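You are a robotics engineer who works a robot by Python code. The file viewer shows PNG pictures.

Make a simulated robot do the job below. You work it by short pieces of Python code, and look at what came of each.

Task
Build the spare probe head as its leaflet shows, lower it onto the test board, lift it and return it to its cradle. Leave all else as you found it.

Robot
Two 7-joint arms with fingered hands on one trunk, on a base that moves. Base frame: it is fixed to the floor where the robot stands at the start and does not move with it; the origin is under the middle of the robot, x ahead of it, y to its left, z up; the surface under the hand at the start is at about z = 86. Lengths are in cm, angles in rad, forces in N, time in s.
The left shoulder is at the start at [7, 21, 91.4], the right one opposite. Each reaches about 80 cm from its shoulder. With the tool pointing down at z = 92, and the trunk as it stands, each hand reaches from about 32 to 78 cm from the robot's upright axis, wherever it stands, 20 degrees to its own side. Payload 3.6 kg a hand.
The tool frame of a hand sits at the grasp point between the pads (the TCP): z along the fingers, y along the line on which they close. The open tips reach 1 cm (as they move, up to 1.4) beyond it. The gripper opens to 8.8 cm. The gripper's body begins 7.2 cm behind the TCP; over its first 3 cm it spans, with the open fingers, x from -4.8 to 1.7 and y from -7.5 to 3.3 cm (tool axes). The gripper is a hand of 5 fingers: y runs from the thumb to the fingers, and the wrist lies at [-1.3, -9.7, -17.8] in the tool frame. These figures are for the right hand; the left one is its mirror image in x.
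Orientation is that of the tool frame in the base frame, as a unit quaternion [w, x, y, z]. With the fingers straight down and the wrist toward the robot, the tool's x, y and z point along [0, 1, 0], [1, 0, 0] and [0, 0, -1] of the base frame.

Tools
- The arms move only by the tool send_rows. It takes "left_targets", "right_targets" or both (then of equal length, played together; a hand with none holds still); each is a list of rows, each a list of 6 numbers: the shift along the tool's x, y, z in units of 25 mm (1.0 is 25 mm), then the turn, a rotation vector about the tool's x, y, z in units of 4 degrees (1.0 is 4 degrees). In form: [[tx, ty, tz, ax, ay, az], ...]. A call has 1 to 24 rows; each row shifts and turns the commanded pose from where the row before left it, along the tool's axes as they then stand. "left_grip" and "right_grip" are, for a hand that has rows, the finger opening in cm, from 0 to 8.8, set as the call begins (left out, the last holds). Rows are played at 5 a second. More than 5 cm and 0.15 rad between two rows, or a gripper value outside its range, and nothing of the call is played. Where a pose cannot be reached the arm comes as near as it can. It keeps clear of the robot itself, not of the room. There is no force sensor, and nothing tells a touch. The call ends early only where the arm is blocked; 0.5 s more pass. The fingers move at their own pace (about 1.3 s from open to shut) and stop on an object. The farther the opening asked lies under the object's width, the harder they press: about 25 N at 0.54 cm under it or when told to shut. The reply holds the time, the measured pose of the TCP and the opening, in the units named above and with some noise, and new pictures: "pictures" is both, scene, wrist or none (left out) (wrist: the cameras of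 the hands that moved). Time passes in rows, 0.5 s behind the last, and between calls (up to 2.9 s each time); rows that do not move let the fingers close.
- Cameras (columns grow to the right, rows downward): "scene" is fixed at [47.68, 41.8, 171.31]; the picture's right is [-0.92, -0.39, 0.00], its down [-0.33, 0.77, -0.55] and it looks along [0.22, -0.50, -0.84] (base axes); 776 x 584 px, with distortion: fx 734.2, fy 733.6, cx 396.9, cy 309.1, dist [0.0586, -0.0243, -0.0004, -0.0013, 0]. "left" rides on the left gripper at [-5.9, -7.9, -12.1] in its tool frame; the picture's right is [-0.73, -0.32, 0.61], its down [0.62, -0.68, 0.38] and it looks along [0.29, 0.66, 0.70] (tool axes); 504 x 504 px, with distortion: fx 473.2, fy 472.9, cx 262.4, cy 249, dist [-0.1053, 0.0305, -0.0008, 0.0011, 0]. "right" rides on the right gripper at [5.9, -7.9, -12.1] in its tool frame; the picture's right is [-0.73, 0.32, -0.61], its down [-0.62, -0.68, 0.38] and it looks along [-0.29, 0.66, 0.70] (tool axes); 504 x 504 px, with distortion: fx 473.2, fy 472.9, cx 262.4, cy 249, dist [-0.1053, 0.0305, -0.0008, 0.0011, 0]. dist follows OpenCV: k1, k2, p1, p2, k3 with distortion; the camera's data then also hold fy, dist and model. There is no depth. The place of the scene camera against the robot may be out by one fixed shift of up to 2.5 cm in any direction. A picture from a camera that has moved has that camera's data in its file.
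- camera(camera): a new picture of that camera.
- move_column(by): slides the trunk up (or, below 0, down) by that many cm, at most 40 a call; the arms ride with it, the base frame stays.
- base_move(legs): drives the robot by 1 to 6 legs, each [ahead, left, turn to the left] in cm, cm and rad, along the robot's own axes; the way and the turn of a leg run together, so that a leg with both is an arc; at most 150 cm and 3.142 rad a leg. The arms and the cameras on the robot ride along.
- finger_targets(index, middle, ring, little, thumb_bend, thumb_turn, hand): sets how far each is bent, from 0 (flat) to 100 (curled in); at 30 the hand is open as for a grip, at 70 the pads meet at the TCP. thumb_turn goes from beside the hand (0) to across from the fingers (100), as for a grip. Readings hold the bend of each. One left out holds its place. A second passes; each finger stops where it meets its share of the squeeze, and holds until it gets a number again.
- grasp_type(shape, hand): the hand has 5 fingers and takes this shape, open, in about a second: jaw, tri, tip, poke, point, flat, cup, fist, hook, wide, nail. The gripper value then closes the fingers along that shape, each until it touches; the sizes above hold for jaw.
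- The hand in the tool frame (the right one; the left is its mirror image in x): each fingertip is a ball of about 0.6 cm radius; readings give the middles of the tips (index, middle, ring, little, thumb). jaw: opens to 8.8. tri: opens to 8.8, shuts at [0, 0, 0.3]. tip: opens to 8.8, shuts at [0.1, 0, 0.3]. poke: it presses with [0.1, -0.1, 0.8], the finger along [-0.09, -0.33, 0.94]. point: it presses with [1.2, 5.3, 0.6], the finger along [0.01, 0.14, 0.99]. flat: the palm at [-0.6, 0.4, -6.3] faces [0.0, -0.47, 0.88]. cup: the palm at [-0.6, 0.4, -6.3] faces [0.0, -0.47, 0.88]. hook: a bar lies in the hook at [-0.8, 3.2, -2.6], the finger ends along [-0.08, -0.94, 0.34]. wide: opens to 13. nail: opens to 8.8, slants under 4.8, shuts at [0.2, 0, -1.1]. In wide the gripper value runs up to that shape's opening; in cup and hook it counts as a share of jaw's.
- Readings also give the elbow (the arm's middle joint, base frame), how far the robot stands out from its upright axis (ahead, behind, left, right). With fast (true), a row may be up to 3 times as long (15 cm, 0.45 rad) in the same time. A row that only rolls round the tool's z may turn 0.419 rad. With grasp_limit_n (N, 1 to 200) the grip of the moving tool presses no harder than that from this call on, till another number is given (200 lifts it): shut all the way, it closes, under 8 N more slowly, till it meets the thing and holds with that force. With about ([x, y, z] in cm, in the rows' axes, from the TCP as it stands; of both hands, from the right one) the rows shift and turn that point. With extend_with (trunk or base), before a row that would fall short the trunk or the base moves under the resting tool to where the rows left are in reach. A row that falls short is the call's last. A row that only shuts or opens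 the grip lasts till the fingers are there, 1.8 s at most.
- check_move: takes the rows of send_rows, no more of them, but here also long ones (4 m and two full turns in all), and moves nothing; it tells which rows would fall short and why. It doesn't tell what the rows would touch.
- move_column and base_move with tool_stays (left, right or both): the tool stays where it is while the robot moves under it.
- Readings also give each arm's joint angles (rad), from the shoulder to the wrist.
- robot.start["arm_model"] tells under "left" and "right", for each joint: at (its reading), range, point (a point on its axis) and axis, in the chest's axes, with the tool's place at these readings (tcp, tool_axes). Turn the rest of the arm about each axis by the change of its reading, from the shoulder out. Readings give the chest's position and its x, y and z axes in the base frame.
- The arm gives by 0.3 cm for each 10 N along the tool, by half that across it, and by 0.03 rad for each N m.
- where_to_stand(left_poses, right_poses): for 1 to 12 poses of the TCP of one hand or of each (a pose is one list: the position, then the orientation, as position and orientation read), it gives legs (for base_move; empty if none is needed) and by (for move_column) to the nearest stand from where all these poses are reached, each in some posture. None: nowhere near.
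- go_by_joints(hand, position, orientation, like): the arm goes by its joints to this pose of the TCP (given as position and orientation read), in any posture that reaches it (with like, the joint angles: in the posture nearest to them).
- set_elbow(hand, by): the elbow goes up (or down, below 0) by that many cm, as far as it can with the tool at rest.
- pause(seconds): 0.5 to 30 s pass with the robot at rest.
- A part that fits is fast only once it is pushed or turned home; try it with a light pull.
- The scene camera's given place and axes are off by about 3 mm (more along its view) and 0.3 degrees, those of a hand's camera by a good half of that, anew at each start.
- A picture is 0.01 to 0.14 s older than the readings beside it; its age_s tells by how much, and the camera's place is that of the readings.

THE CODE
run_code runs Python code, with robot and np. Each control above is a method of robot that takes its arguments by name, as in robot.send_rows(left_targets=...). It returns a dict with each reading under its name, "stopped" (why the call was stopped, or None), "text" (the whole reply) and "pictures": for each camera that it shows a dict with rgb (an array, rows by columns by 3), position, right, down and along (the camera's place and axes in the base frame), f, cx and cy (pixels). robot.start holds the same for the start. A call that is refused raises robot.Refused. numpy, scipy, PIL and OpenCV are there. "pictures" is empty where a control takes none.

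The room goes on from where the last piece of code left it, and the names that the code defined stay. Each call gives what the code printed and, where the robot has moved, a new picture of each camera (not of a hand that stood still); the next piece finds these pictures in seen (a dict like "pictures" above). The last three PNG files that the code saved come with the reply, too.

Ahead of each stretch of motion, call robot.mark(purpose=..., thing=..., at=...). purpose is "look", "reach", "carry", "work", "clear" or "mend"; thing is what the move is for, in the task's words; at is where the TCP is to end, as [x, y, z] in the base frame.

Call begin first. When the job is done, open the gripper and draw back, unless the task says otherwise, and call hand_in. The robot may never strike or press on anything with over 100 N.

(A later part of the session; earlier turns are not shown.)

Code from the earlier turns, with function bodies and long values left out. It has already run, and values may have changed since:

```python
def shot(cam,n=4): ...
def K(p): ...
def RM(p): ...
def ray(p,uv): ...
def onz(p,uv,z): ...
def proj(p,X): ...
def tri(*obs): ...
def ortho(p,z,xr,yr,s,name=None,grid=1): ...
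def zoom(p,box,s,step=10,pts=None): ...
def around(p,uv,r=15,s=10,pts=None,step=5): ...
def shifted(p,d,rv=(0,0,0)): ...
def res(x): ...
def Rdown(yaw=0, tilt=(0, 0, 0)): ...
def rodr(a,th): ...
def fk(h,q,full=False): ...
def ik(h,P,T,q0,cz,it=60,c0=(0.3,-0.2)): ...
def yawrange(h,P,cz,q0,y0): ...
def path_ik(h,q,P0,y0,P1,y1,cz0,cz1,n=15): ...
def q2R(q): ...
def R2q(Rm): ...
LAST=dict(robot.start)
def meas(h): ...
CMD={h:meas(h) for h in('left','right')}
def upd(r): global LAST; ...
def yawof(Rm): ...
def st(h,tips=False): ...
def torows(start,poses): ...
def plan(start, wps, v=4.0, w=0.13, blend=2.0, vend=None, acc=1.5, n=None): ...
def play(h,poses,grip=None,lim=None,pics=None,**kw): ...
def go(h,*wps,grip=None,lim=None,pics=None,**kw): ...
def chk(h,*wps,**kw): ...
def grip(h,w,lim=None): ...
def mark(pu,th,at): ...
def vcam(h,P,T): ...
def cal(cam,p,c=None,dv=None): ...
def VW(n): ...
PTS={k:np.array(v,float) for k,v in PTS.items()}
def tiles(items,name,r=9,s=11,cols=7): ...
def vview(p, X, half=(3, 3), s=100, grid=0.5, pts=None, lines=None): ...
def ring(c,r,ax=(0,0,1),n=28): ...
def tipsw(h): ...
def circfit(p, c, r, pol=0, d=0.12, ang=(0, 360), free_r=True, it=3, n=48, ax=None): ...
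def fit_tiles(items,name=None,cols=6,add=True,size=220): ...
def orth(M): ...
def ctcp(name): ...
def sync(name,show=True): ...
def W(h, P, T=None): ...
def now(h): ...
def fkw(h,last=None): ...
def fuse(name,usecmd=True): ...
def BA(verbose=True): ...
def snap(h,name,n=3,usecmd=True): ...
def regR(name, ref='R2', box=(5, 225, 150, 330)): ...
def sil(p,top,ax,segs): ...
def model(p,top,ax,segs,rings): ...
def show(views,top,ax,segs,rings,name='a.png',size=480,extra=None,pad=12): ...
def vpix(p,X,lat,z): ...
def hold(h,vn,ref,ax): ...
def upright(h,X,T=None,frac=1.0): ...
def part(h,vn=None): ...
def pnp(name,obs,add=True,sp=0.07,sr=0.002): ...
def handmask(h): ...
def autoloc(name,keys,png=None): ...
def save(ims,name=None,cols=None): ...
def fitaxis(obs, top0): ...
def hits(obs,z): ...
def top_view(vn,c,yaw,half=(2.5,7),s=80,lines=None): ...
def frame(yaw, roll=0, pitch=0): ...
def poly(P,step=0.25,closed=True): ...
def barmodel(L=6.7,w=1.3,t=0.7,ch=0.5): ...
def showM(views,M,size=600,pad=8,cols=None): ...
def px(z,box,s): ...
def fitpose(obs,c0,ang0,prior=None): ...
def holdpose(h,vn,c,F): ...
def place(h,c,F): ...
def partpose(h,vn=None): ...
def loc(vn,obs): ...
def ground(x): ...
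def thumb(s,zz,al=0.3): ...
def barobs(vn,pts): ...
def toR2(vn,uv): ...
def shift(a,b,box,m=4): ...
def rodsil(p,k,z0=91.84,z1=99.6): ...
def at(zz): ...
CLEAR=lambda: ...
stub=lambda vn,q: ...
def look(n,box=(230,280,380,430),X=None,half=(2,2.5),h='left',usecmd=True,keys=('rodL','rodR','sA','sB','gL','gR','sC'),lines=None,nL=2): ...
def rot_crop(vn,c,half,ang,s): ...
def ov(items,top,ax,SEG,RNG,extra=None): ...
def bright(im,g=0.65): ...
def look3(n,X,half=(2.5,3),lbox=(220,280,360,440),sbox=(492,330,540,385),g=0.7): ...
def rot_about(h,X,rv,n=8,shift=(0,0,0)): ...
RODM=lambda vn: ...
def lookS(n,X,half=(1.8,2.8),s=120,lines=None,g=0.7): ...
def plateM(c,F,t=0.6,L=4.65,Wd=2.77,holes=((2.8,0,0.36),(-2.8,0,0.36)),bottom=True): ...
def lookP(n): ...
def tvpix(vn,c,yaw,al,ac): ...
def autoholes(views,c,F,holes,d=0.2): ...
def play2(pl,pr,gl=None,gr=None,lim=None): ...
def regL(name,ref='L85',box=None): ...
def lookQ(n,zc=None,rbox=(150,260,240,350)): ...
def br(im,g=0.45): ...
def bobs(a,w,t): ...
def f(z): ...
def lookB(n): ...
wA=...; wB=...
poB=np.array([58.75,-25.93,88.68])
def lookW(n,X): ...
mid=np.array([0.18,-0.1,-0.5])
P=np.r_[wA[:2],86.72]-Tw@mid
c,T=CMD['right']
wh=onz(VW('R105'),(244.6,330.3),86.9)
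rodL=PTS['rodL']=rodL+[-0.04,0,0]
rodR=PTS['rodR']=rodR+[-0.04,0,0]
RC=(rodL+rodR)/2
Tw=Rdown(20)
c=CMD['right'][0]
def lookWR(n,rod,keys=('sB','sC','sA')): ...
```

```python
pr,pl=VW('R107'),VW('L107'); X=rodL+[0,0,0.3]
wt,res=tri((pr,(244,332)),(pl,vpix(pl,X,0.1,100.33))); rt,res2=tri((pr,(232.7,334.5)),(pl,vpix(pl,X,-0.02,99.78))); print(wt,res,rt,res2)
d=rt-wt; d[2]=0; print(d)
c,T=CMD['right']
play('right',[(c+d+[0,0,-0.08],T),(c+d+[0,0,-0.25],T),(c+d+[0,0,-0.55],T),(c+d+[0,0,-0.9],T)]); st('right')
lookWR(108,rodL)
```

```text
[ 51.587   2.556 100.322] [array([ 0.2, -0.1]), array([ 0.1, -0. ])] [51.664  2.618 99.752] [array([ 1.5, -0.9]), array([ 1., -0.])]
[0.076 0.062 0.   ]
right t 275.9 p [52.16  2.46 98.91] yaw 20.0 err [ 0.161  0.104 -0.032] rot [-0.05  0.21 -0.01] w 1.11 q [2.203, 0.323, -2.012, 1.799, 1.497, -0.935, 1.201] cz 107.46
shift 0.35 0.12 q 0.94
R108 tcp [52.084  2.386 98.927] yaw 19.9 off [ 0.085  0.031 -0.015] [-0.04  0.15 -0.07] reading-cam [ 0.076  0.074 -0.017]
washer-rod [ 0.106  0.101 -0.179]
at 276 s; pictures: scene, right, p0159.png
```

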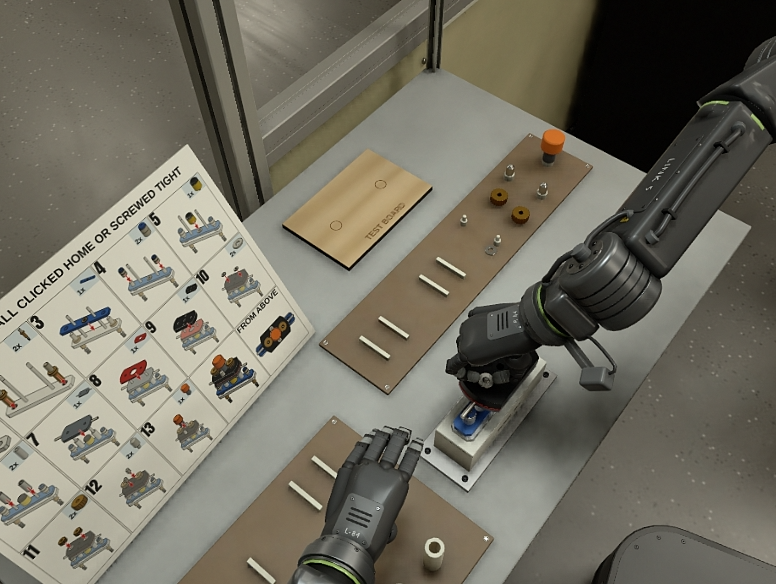

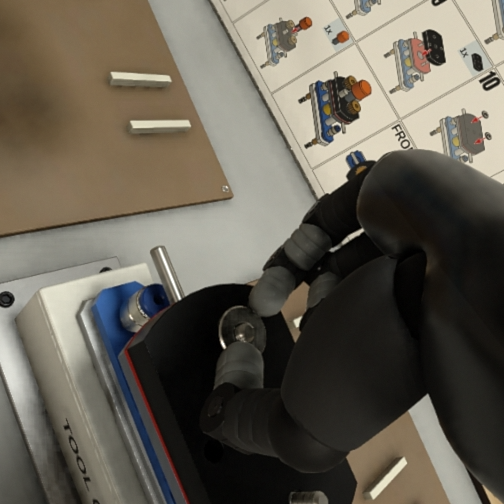

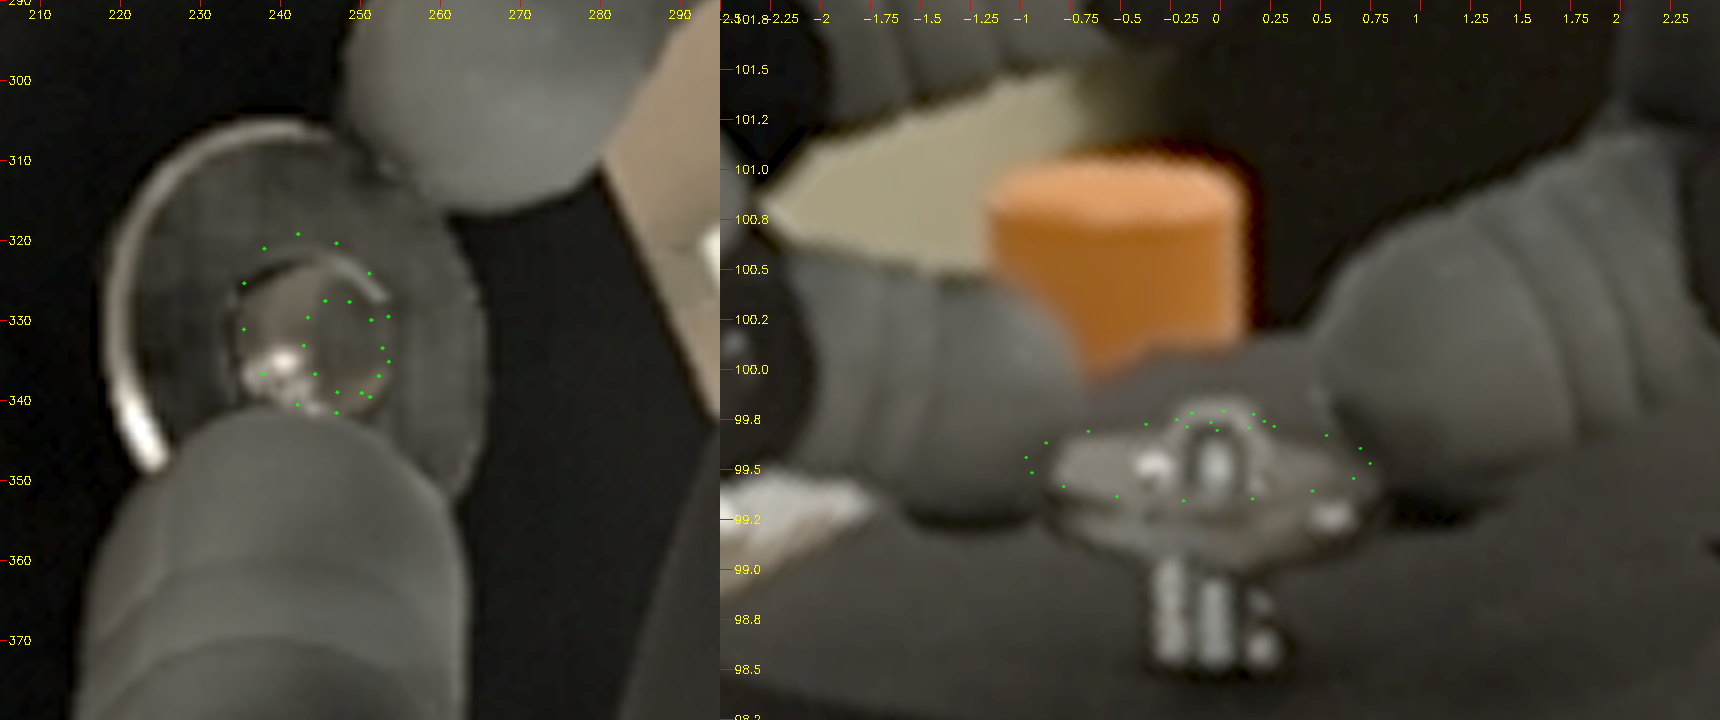

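```python
go('right',CMD['right'][0]+[-0.05,-0.03,-0.5],v=0.35)
mark('clear','washer',CMD['right'][0]+[0,0,3])
grip('right',3.4,8); st('right',True)
snap('left','L109',3); regL('L109')
Tw=Rdown(-3); mid=np.array([0.08,-0.75,-0.5]); P=np.r_[wB[:2],86.72]-Tw@mid
mark('reach','washer',P)
c=CMD['right'][0]
go('right',c+[0,0,3.2],(np.array([56,-12,101]),Rdown(8)),W('right',P+[0,0.4,6],Tw),W('right',P+[0,0,2.3],Tw),v=4,blend=2.2); st('right',True)
snap('right','R110',3); sync('R110'); snap('left','L110',3); regL('L110')
p=VW('R110'); c,r=circfit(p,wB,0.36,d=0.15); print(c,r,wB)
save([br(zoom(p,(150,240,350,460),3.5,20,pts=proj(p,np.r_[tipsw('right'),ring(wB,0.86),ring(poB,0.28,n=10)])),0.7),br(vview(VW('L110'),np.r_[RC[:2],99],(3,2),160,0.5),0.6)])
```

```text
right t 278.2 p [52.09  2.36 98.45] yaw 20.0 err [0.141 0.034 0.008] rot [-0.05  0.21 -0.01] w 3.5 q [2.196, 0.323, -2.018, 1.805, 1.485, -0.932, 1.213] cz 107.46
  tips [[0.13, 2.28, -1.23], [-0.78, -0.26, -3.99], [-2.17, -0.64, -4.67], [-3.08, -0.66, -5.21], [0.09, -2.39, -1.18]] bend [63.0, 93.0, 95.0, 97.0, 43.0, 100.0]
shift 0.26 0.02 q 0.94
right t 281.9 p [ 60.03 -24.71  88.52] yaw -2.8 err [ 0.145 -0.032 -0.015] rot [-0.12  0.07  0.09] w 3.44 q [1.97, 0.866, -2.147, 1.737, 1.189, -0.89, 1.108] cz 107.39
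  tips [[0.13, 2.28, -1.23], [-0.78, -0.26, -3.99], [-2.17, -0.64, -4.67], [-3.08, -0.66, -5.21], [0.09, -2.39, -1.18]] bend [64.0, 93.0, 95.0, 96.0, 43.0, 100.0]
R110 tcp [ 59.94  -24.672  88.508] yaw -2.9 off [ 0.054  0.006 -0.027] [-0.02  0.13  0.02] reading-cam [ 0.09  -0.038  0.012]
shift 0.6 1.2 q 0.91
[ 59.187 -24.523  86.9  ] 0.36971761609529935 [ 59.226 -24.528  86.9  ]
at 282 s; pictures: scene, right, p0160.png
```

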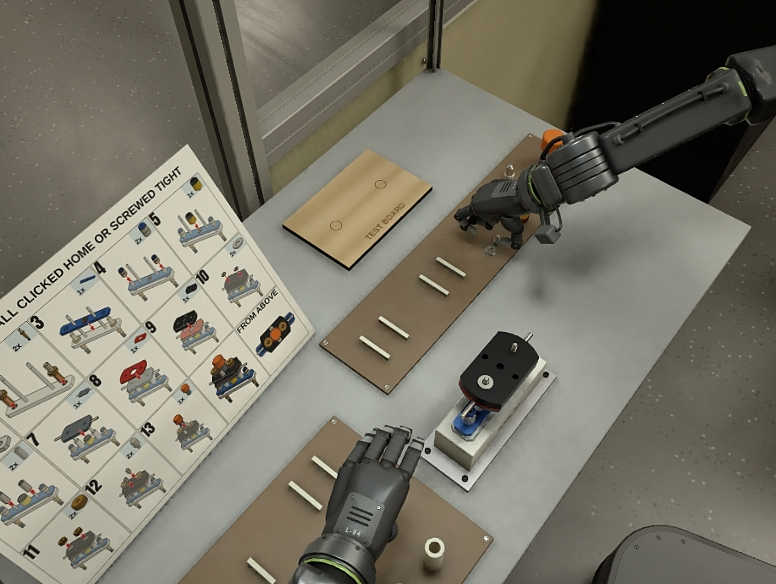

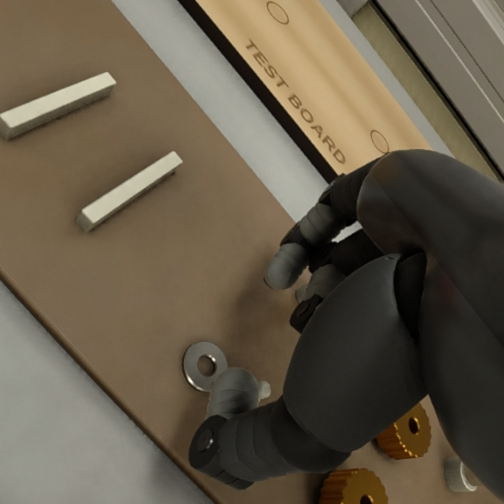

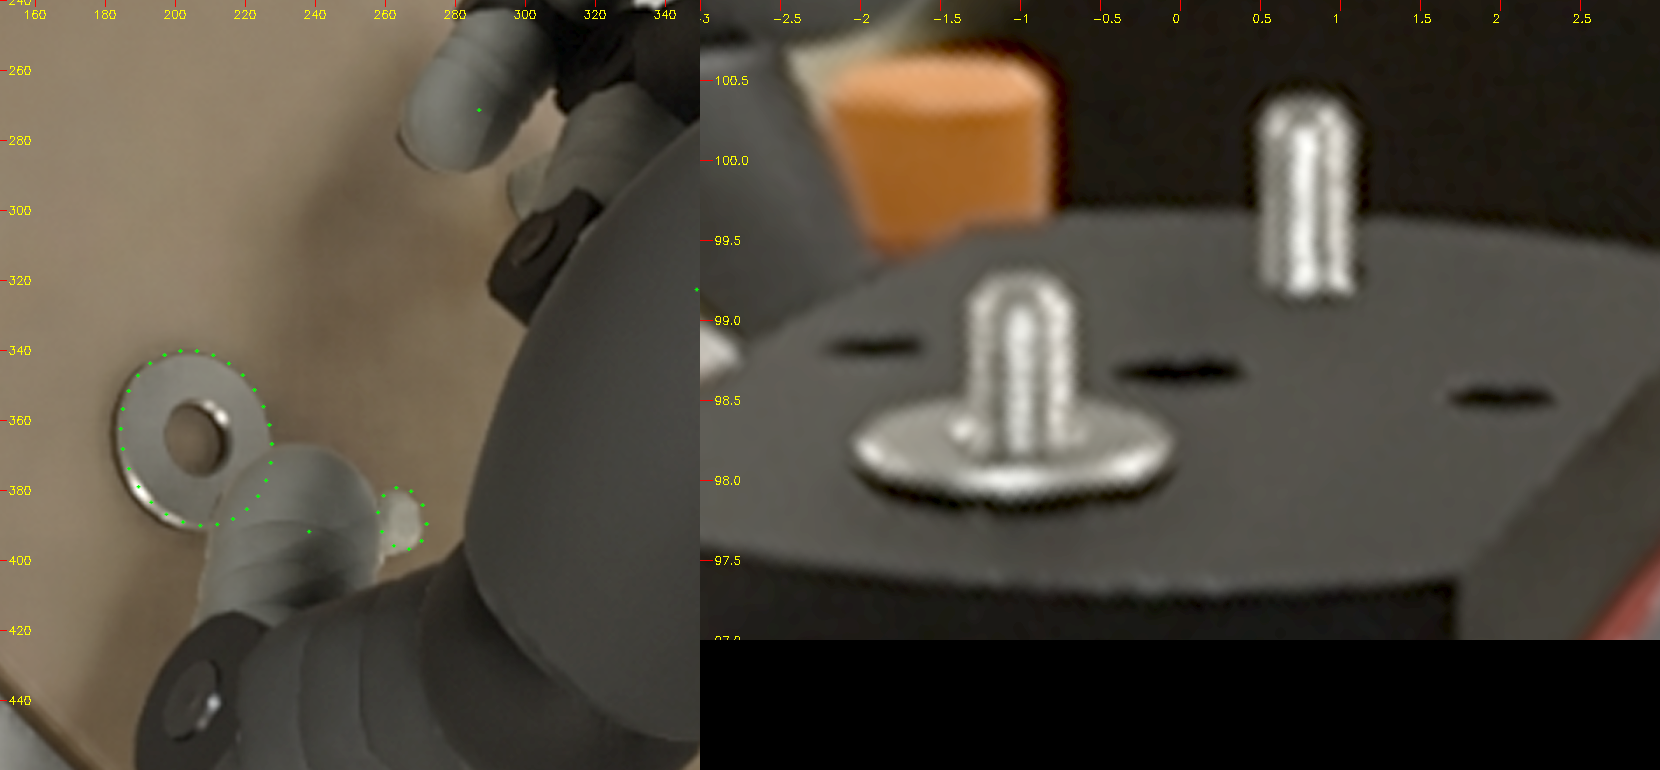

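```python
wB=np.r_[(wB[:2]+c[:2])/2,86.9]; mid=np.array([0.08,-0.75,-0.55]); P=np.r_[wB[:2],86.72]-Tw@mid
go('right',W('right',P+[0,0,0.35],Tw),v=0.7); st('right',True)
snap('right','R111',3); sync('R111'); snap('left','L111',3); regL('L111'); snap('scene','S111',3)
Pn,Tn=ctcp('R111'); print('washer',Tn.T@(wB-Pn),'post',Tn.T@(poB-Pn))
p=VW('R111'); save([br(zoom(p,(170,240,350,460),3.5,20,pts=proj(p,np.r_[tipsw('right'),ring(wB,0.86),ring(poB,0.28,n=10)])),0.7),br(vview(VW('L111'),wB+[0,0,1.5],(4,3),128,0.5),0.7)])
```

```text
right t 283.0 p [ 59.96 -24.72  86.58] yaw -2.8 err [ 0.064 -0.069  0.033] rot [-0.1   0.05  0.18] w 3.44 q [1.925, 0.862, -2.15, 1.731, 1.136, -0.864, 1.145] cz 107.39
  tips [[0.13, 2.28, -1.23], [-0.78, -0.26, -3.99], [-2.17, -0.64, -4.67], [-3.08, -0.66, -5.21], [0.09, -2.39, -1.18]] bend [64.0, 93.0, 95.0, 96.0, 43.0, 100.0]
R111 tcp [ 59.904 -24.693  86.531] yaw -2.9 off [ 0.008 -0.042 -0.016] [-0.04  0.09  0.08] reading-cam [ 0.056 -0.027  0.049]
shift 0.63 1.14 q 0.92
washer [ 0.131 -0.705 -0.369] post [-1.295 -1.087 -2.149]
at 283 s; pictures: scene, right, p0161.png
```

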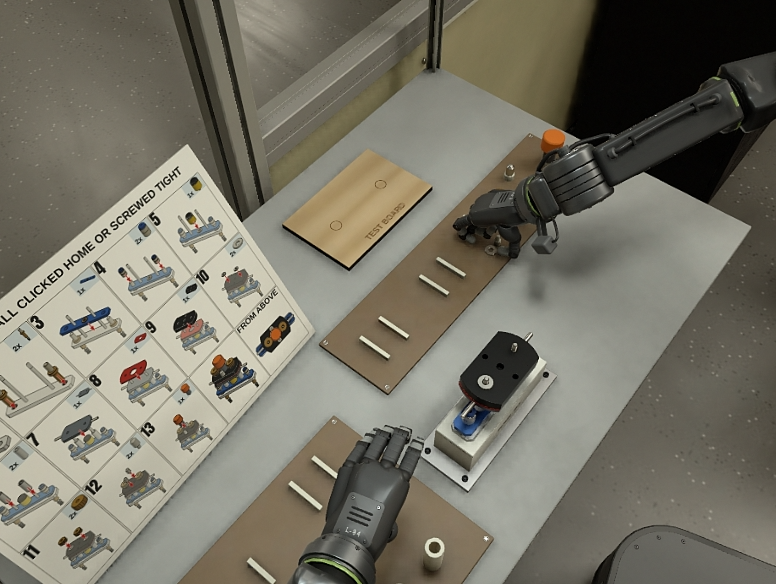

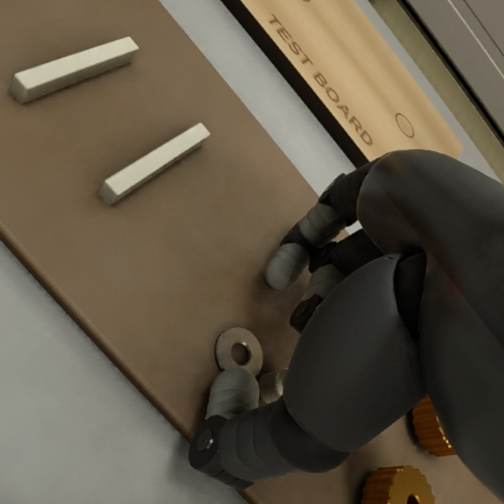

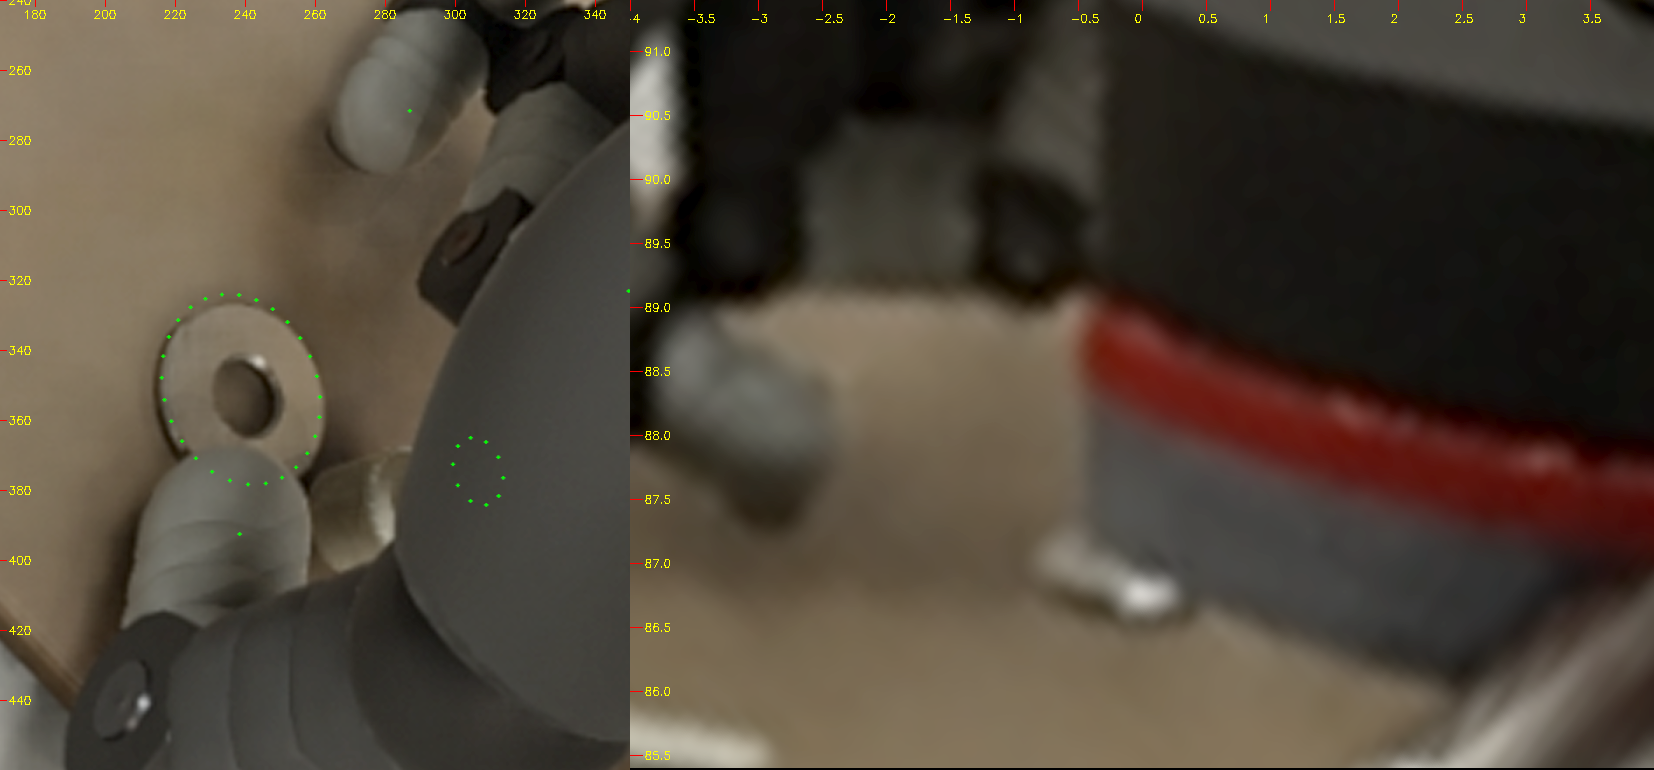

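```python
go('right',W('right',P+[-0.03,0,-0.1],Tw),v=0.3); st('right')
grip('right',0,5); st('right',True)
snap('right','R112',2); sync('R112')
mark('carry','washer',rodR+[0,0,-1.2])
c,T=CMD['right']; play('right',[(c+[0,0,z],T) for z in(0.5,1.3,2.1,2.9)]); st('right',True)
snap('right','R113',3); sync('R113'); snap('left','L113',3); regL('L113')
save([br(zoom(VW(v),(190,260,330,420),4.5,20),0.7) for v in('R112','R113')]+[br(vview(VW('L113'),wB+[0,0,3],(2.5,2.8),128,0.5),0.7)])
```

```text
right t 283.6 p [ 59.89 -24.55  86.29] yaw -2.8 err [-0.023  0.052  0.204] rot [-0.04 -0.07  0.24] w 3.44 q [1.915, 0.859, -2.15, 1.731, 1.124, -0.86, 1.155] cz 107.39
right t 285.2 p [ 59.88 -24.58  86.26] yaw -2.8 err [-0.033  0.022  0.174] rot [0.04 0.01 0.24] w 1.39 q [1.915, 0.86, -2.15, 1.731, 1.126, -0.86, 1.154] cz 107.39
  tips [[0.34, 1.16, -1.09], [-0.78, -0.25, -4.18], [-2.1, -0.59, -4.81], [-3.06, -0.68, -5.31], [0.16, -1.54, -1.28]] bend [73.0, 95.0, 97.0, 97.0, 50.0, 100.0]
R112 tcp [ 59.897 -24.624  86.196] yaw -3.0 off [-0.017 -0.021  0.11 ] [0.04 0.08 0.12] reading-cam [-0.017  0.044  0.064]
right t 286.5 p [ 59.98 -24.54  89.04] yaw -2.8 err [0.067 0.062 0.054] rot [-0.04 -0.07  0.24] w 1.19 q [1.984, 0.864, -2.152, 1.738, 1.199, -0.894, 1.107] cz 107.35
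  tips [[0.27, 1.13, -0.94], [-0.68, -0.24, -4.83], [-2.08, -0.53, -5.27], [-3.04, -0.51, -5.76], [0.14, -1.47, -1.13]] bend [73.0, 100.0, 100.0, 100.0, 50.0, 100.0]
R113 tcp [ 59.883 -24.582  89.049] yaw -3.0 off [-0.03   0.02   0.063] [0.01 0.02 0.1 ] reading-cam [ 0.097  0.042 -0.009]
shift 0.07 1.58 q 0.91
at 286 s; pictures: scene, right, p0162.png
```

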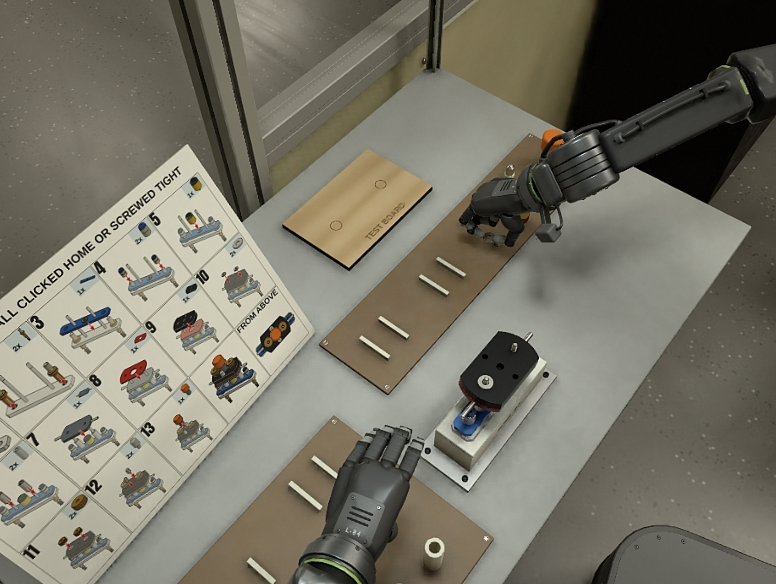

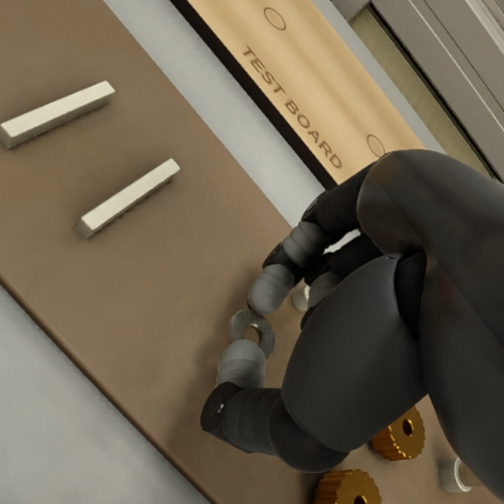

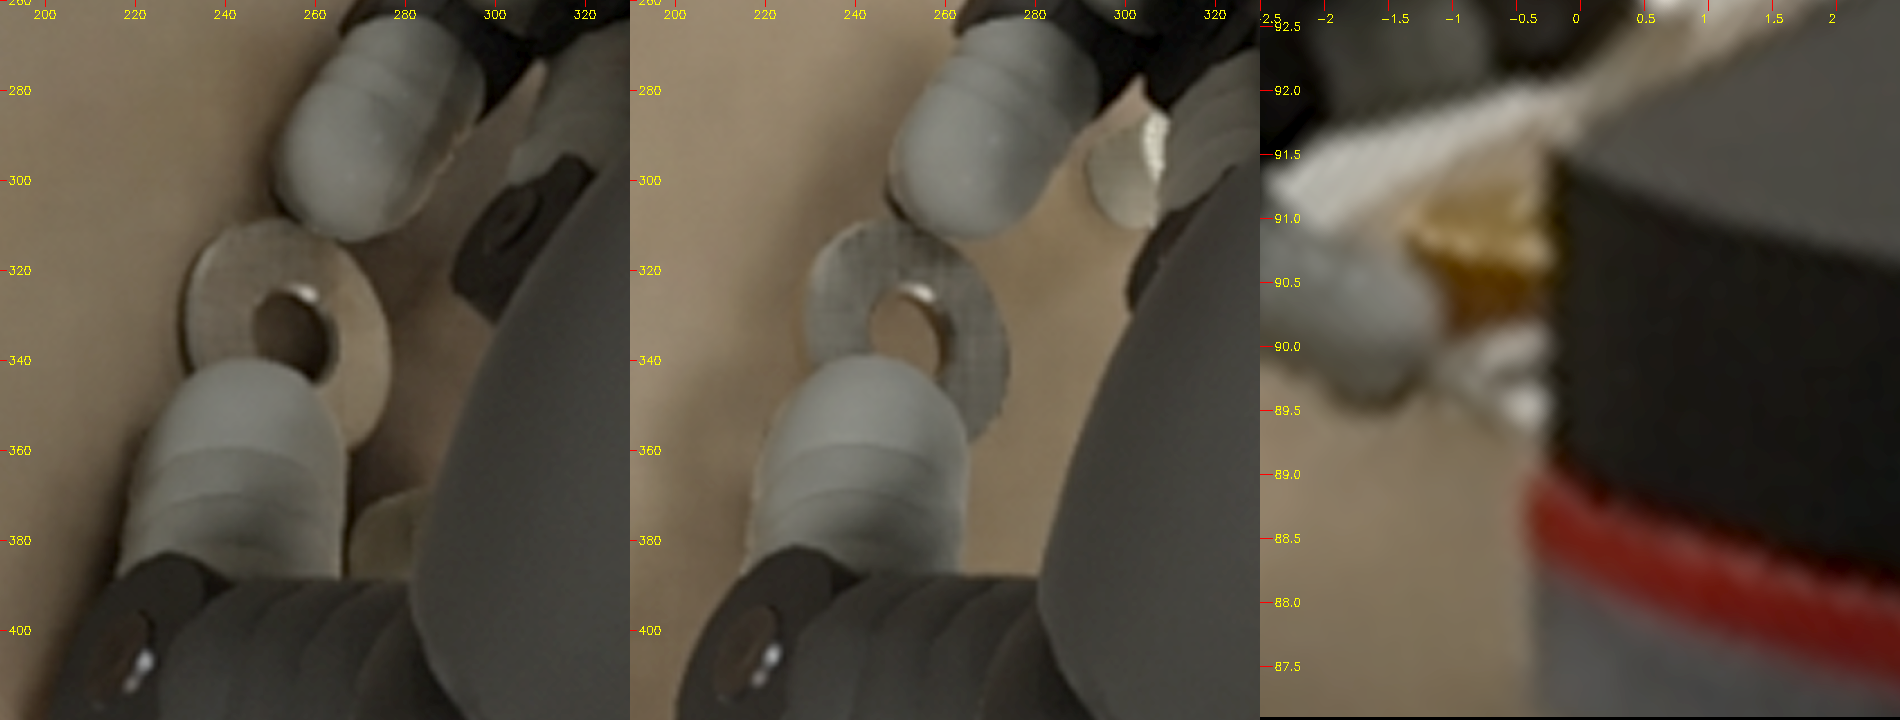

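```python
wh=onz(VW('R112'),(254,334),86.87); hold('right','R112',wh,(0,0,1))
Tw=Rdown(10); c=CMD['right'][0]
go('right',c+[-0.5,1,6],(np.array([53,-10,102]),Rdown(6)),upright('right',rodR+[0,0,1.9],Tw),upright('right',rodR+[0,0,0.72],Tw),v=3.0,blend=2.5,acc=1.0); st('right')
lookWR(114,rodR)
```

```text
held (array([ 0.041, -0.084, -0.674]), array([ 0.001,  0.   , -1.   ]))
right t 290.2 p [50.34 -2.83 99.68] yaw 9.8 err [ 0.031  0.037 -0.053] rot [-0.15  0.09 -0.08] w 1.2 q [2.183, 0.48, -1.934, 1.951, 1.41, -1.131, 1.363] cz 107.53
shift -0.04 0.76 q 0.94
R114 tcp [50.3   -2.849 99.727] yaw 9.8 off [-0.01   0.019 -0.007] [-0.15  0.11 -0.08] reading-cam [ 0.04   0.019 -0.047]
washer-rod [0.021 0.001 0.65 ]
at 290 s; pictures: scene, right, p0163.png
```

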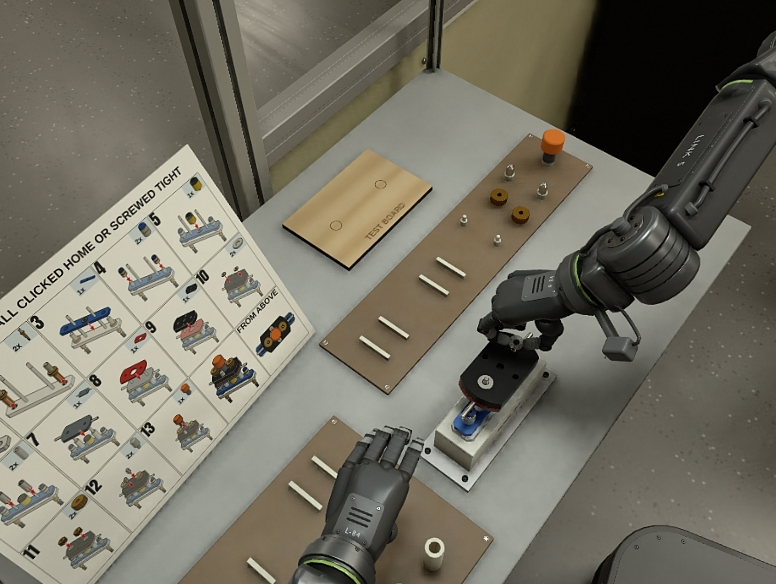

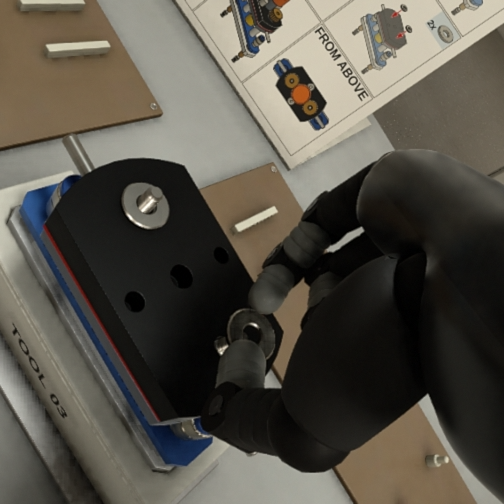

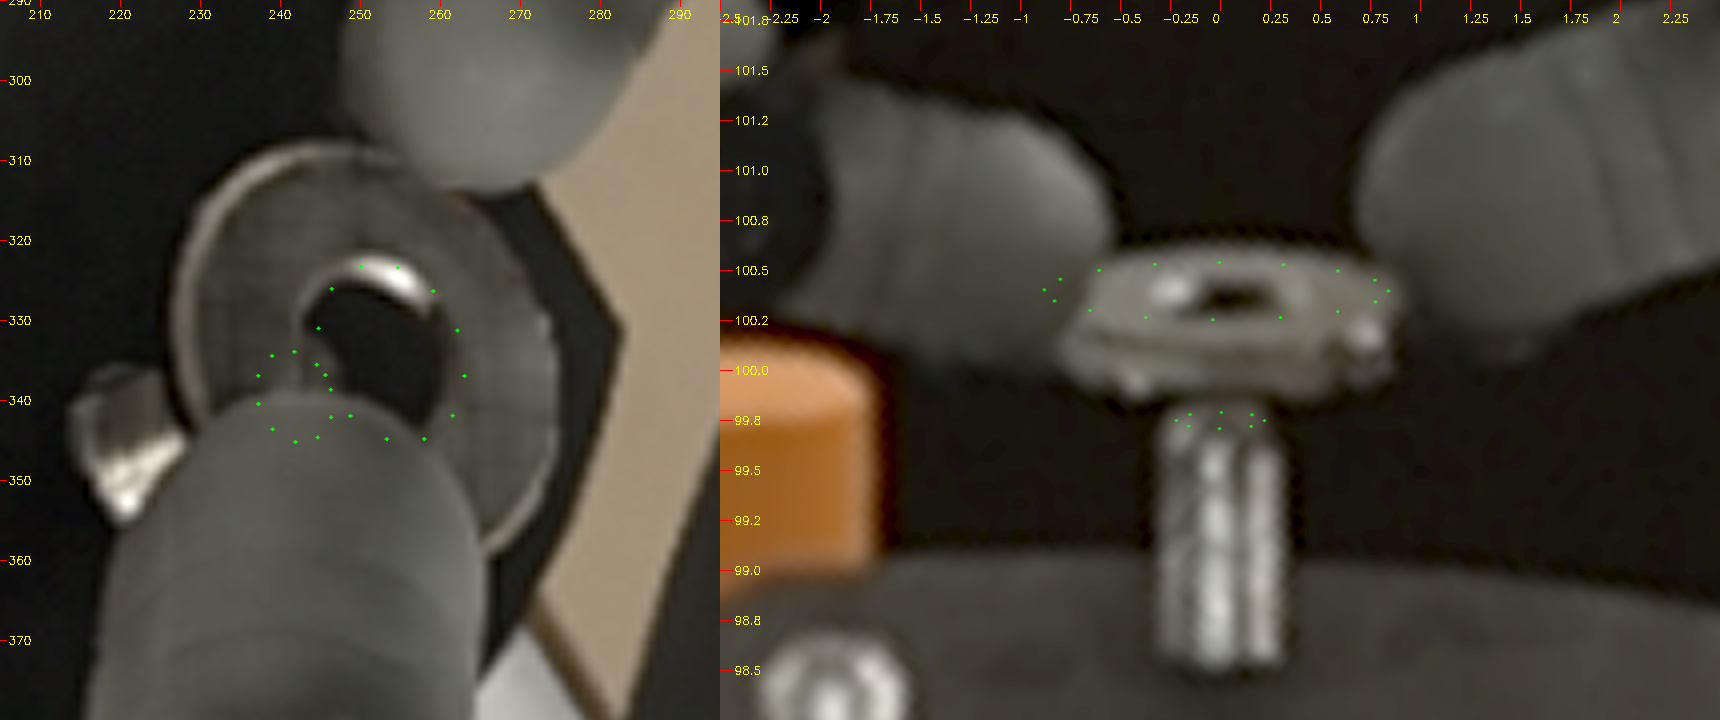

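```python
c,T=CMD['right']; d=np.array([0.01,-0.02,0])
play('right',[(c+d+[0,0,-0.1],T),(c+d+[0,0,-0.3],T),(c+d+[0,0,-0.6],T),(c+d+[0,0,-0.95],T)]); st('right')
lookWR(115,rodR)
nA=PTS['nA'].copy(); nB=PTS['nB'].copy()
save([br(zoom(VW('R113'),(300,395,490,504),5,20,pts=proj(VW('R113'),np.r_[ring(nA,1.25),ring(nB,1.25)])),0.7),br(zoom(VW('S111'),(480,120,580,240),6,10),0.7)])
```

```text
right t 291.4 p [50.35 -2.77 98.87] yaw 10.0 err [0.031 0.117 0.087] rot [-0.15  0.09  0.08] w 1.2 q [2.166, 0.482, -1.944, 1.962, 1.382, -1.124, 1.379] cz 107.53
shift -0.21 0.56 q 0.92
R115 tcp [50.326 -2.835 98.824] yaw 9.9 off [0.006 0.053 0.04 ] [-0.15  0.13 -0.02] reading-cam [0.024 0.065 0.046]
washer-rod [ 0.047  0.014 -0.253]
at 291 s; pictures: scene, right, p0164.png, p0165.png
```

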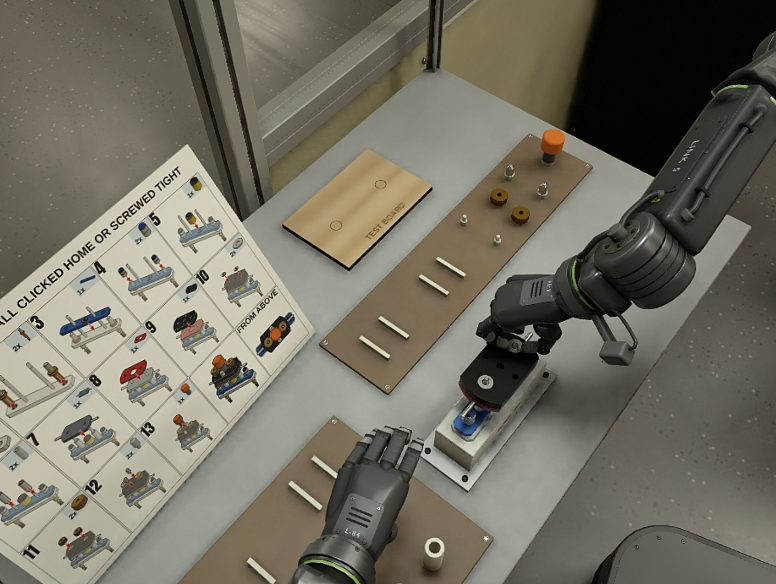

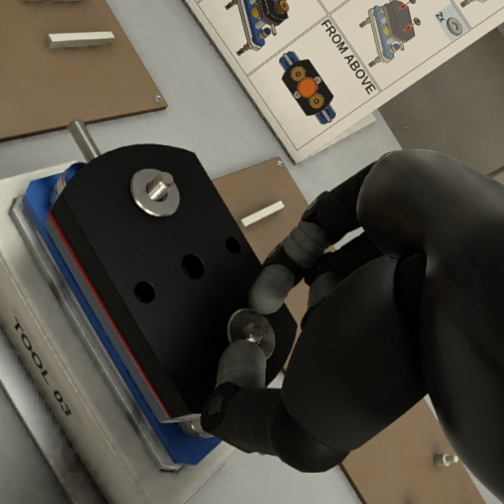

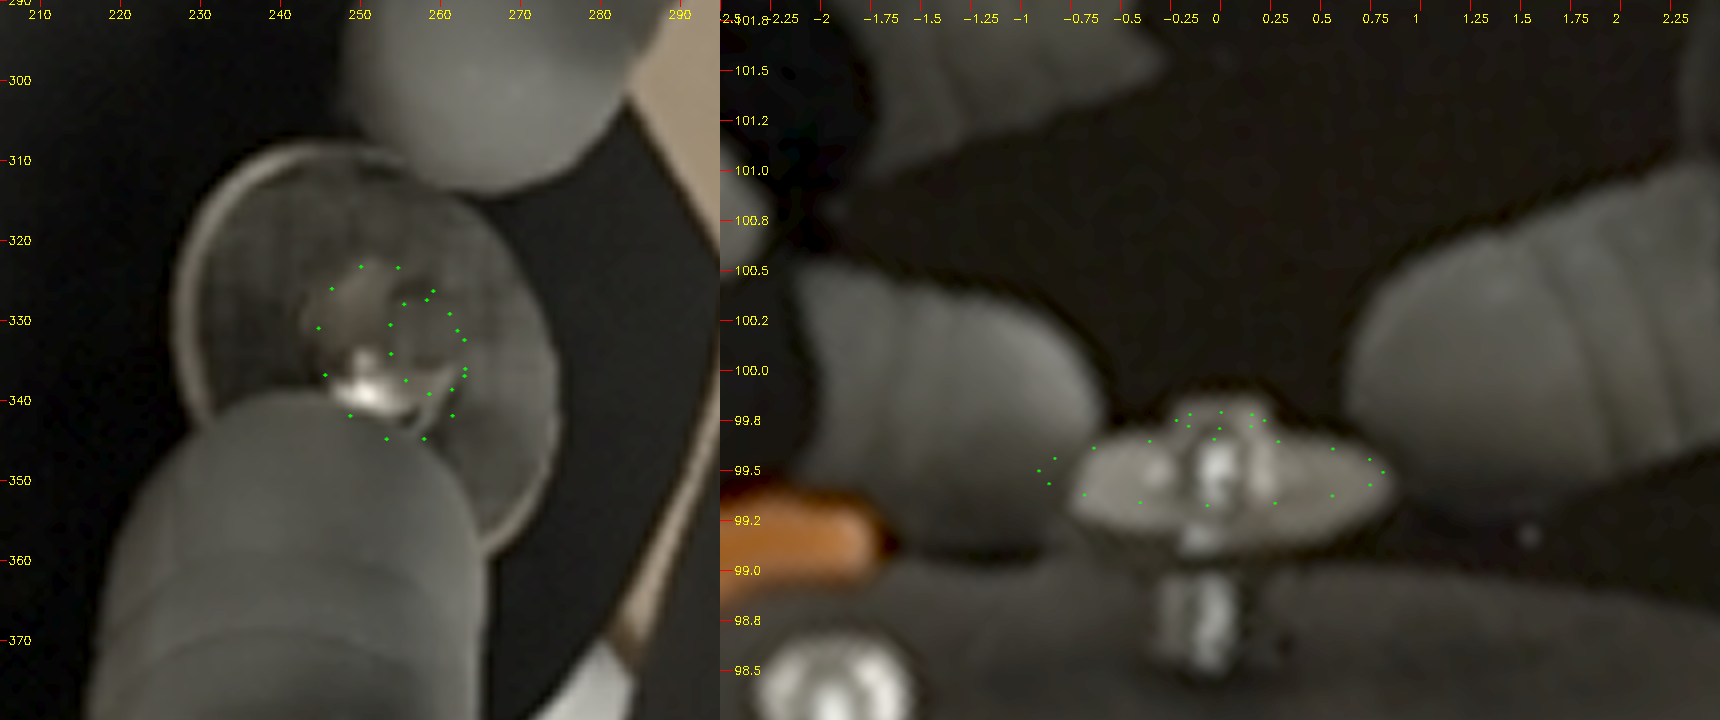

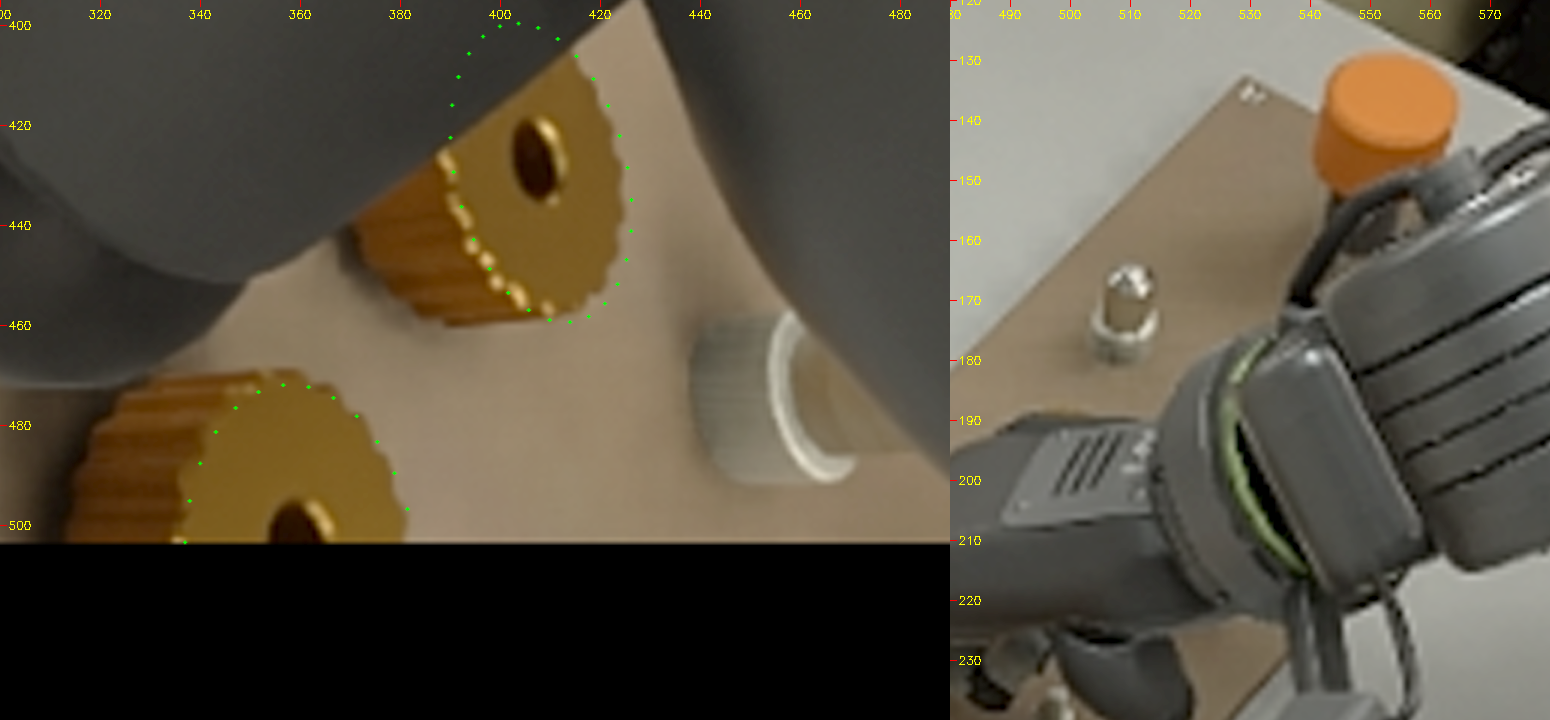

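```python
q0=LAST['right_joint angles']
for P in(rodL,rodR):
    for cz in(107.4,115,122): print(P[:2],cz,yawrange('right',np.r_[P[:2],100.2],cz,q0,10))
go('right',CMD['right'][0]+[0,0,-0.45],v=0.35)
mark('clear','washer',CMD['right'][0]+[0,0,3])
grip('right',3.4,8)
Tn=Rdown(25); P=nB+[0,0,-0.63+0.28]
mark('reach','nut',P)
c=CMD['right'][0]
go('right',c+[0,0,3.2],(np.array([54.5,-17,101]),Rdown(17)),W('right',P+[0,0.4,7],Tn),W('right',P+[0,0,4.2],Tn),v=4,blend=2.2)
upd(robot.grasp_type(shape='tri',hand='right'))
go('right',W('right',P+[0,0,1.9],Tn),v=0.8,grip=3.8,lim=12,n=5); st('right',True)
snap('right','R116',3); sync('R116'); snap('left','L116',3); regL('L116'); snap('scene','S116',3)
p=VW('R116'); c,r=circfit(p,nB,0.33,d=0.2); print(c,r,nB)
save([br(zoom(p,(130,240,350,460),3.5,20,pts=proj(p,np.r_[tipsw('right'),ring(c,1.25),ring(c,0.33,n=10),ring(c-[0,0,1.56],1.25)])),0.7),br(vview(VW('L116'),np.r_[RC[:2],99],(3,2),160,0.5),0.6)])
```

```text
[51.691  2.584] 107.4 ([-65, 125], array([ 2.14,  0.3 , -1.9 ,  1.78,  1.44, -1.14,  1.37]))
[51.691  2.584] 115 ([-70, 135], array([ 2.03,  0.28, -1.99,  1.83,  1.25, -1.07,  1.52]))
[51.691  2.584] 122 ([-75, 140], array([ 1.91,  0.24, -2.08,  1.83,  1.07, -1.01,  1.65]))
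[50.189 -2.822] 107.4 ([-75, 125], array([ 2.18,  0.48, -1.93,  1.94,  1.42, -1.13,  1.35]))
[50.189 -2.822] 115 ([-80, 140], array([ 2.06,  0.46, -2.03,  2.  ,  1.2 , -1.06,  1.52]))
[50.189 -2.822] 122 ([-90, 145], array([ 1.94,  0.41, -2.12,  2.  ,  1.  , -1.01,  1.66]))
right t 300.2 p [ 57.22 -31.86  89.84] yaw 25.1 err [0.03  0.112 0.055] rot [-0.17 -0.13  0.05] w 3.78 q [1.946, 1.138, -2.049, 1.663, 1.676, -0.773, 0.058] cz 107.29
  tips [[0.72, 2.55, 0.28], [-0.67, 2.54, 0.22], [-2.11, -0.61, -4.7], [-3.14, -0.73, -5.19], [0.02, -2.53, 0.34]] bend [52.0, 53.0, 95.0, 96.0, 54.0, 100.0]
R116 tcp [ 57.203 -31.907  89.844] yaw 25.0 off [0.013 0.064 0.059] [-0.16 -0.06  0.02] reading-cam [ 0.017  0.047 -0.004]
shift 0.7 1.28 q 0.91
[ 57.174 -31.933  88.275] 0.3685316513583303 [ 57.196 -31.919  88.275]
at 300 s; pictures: scene, right, p0166.png
```

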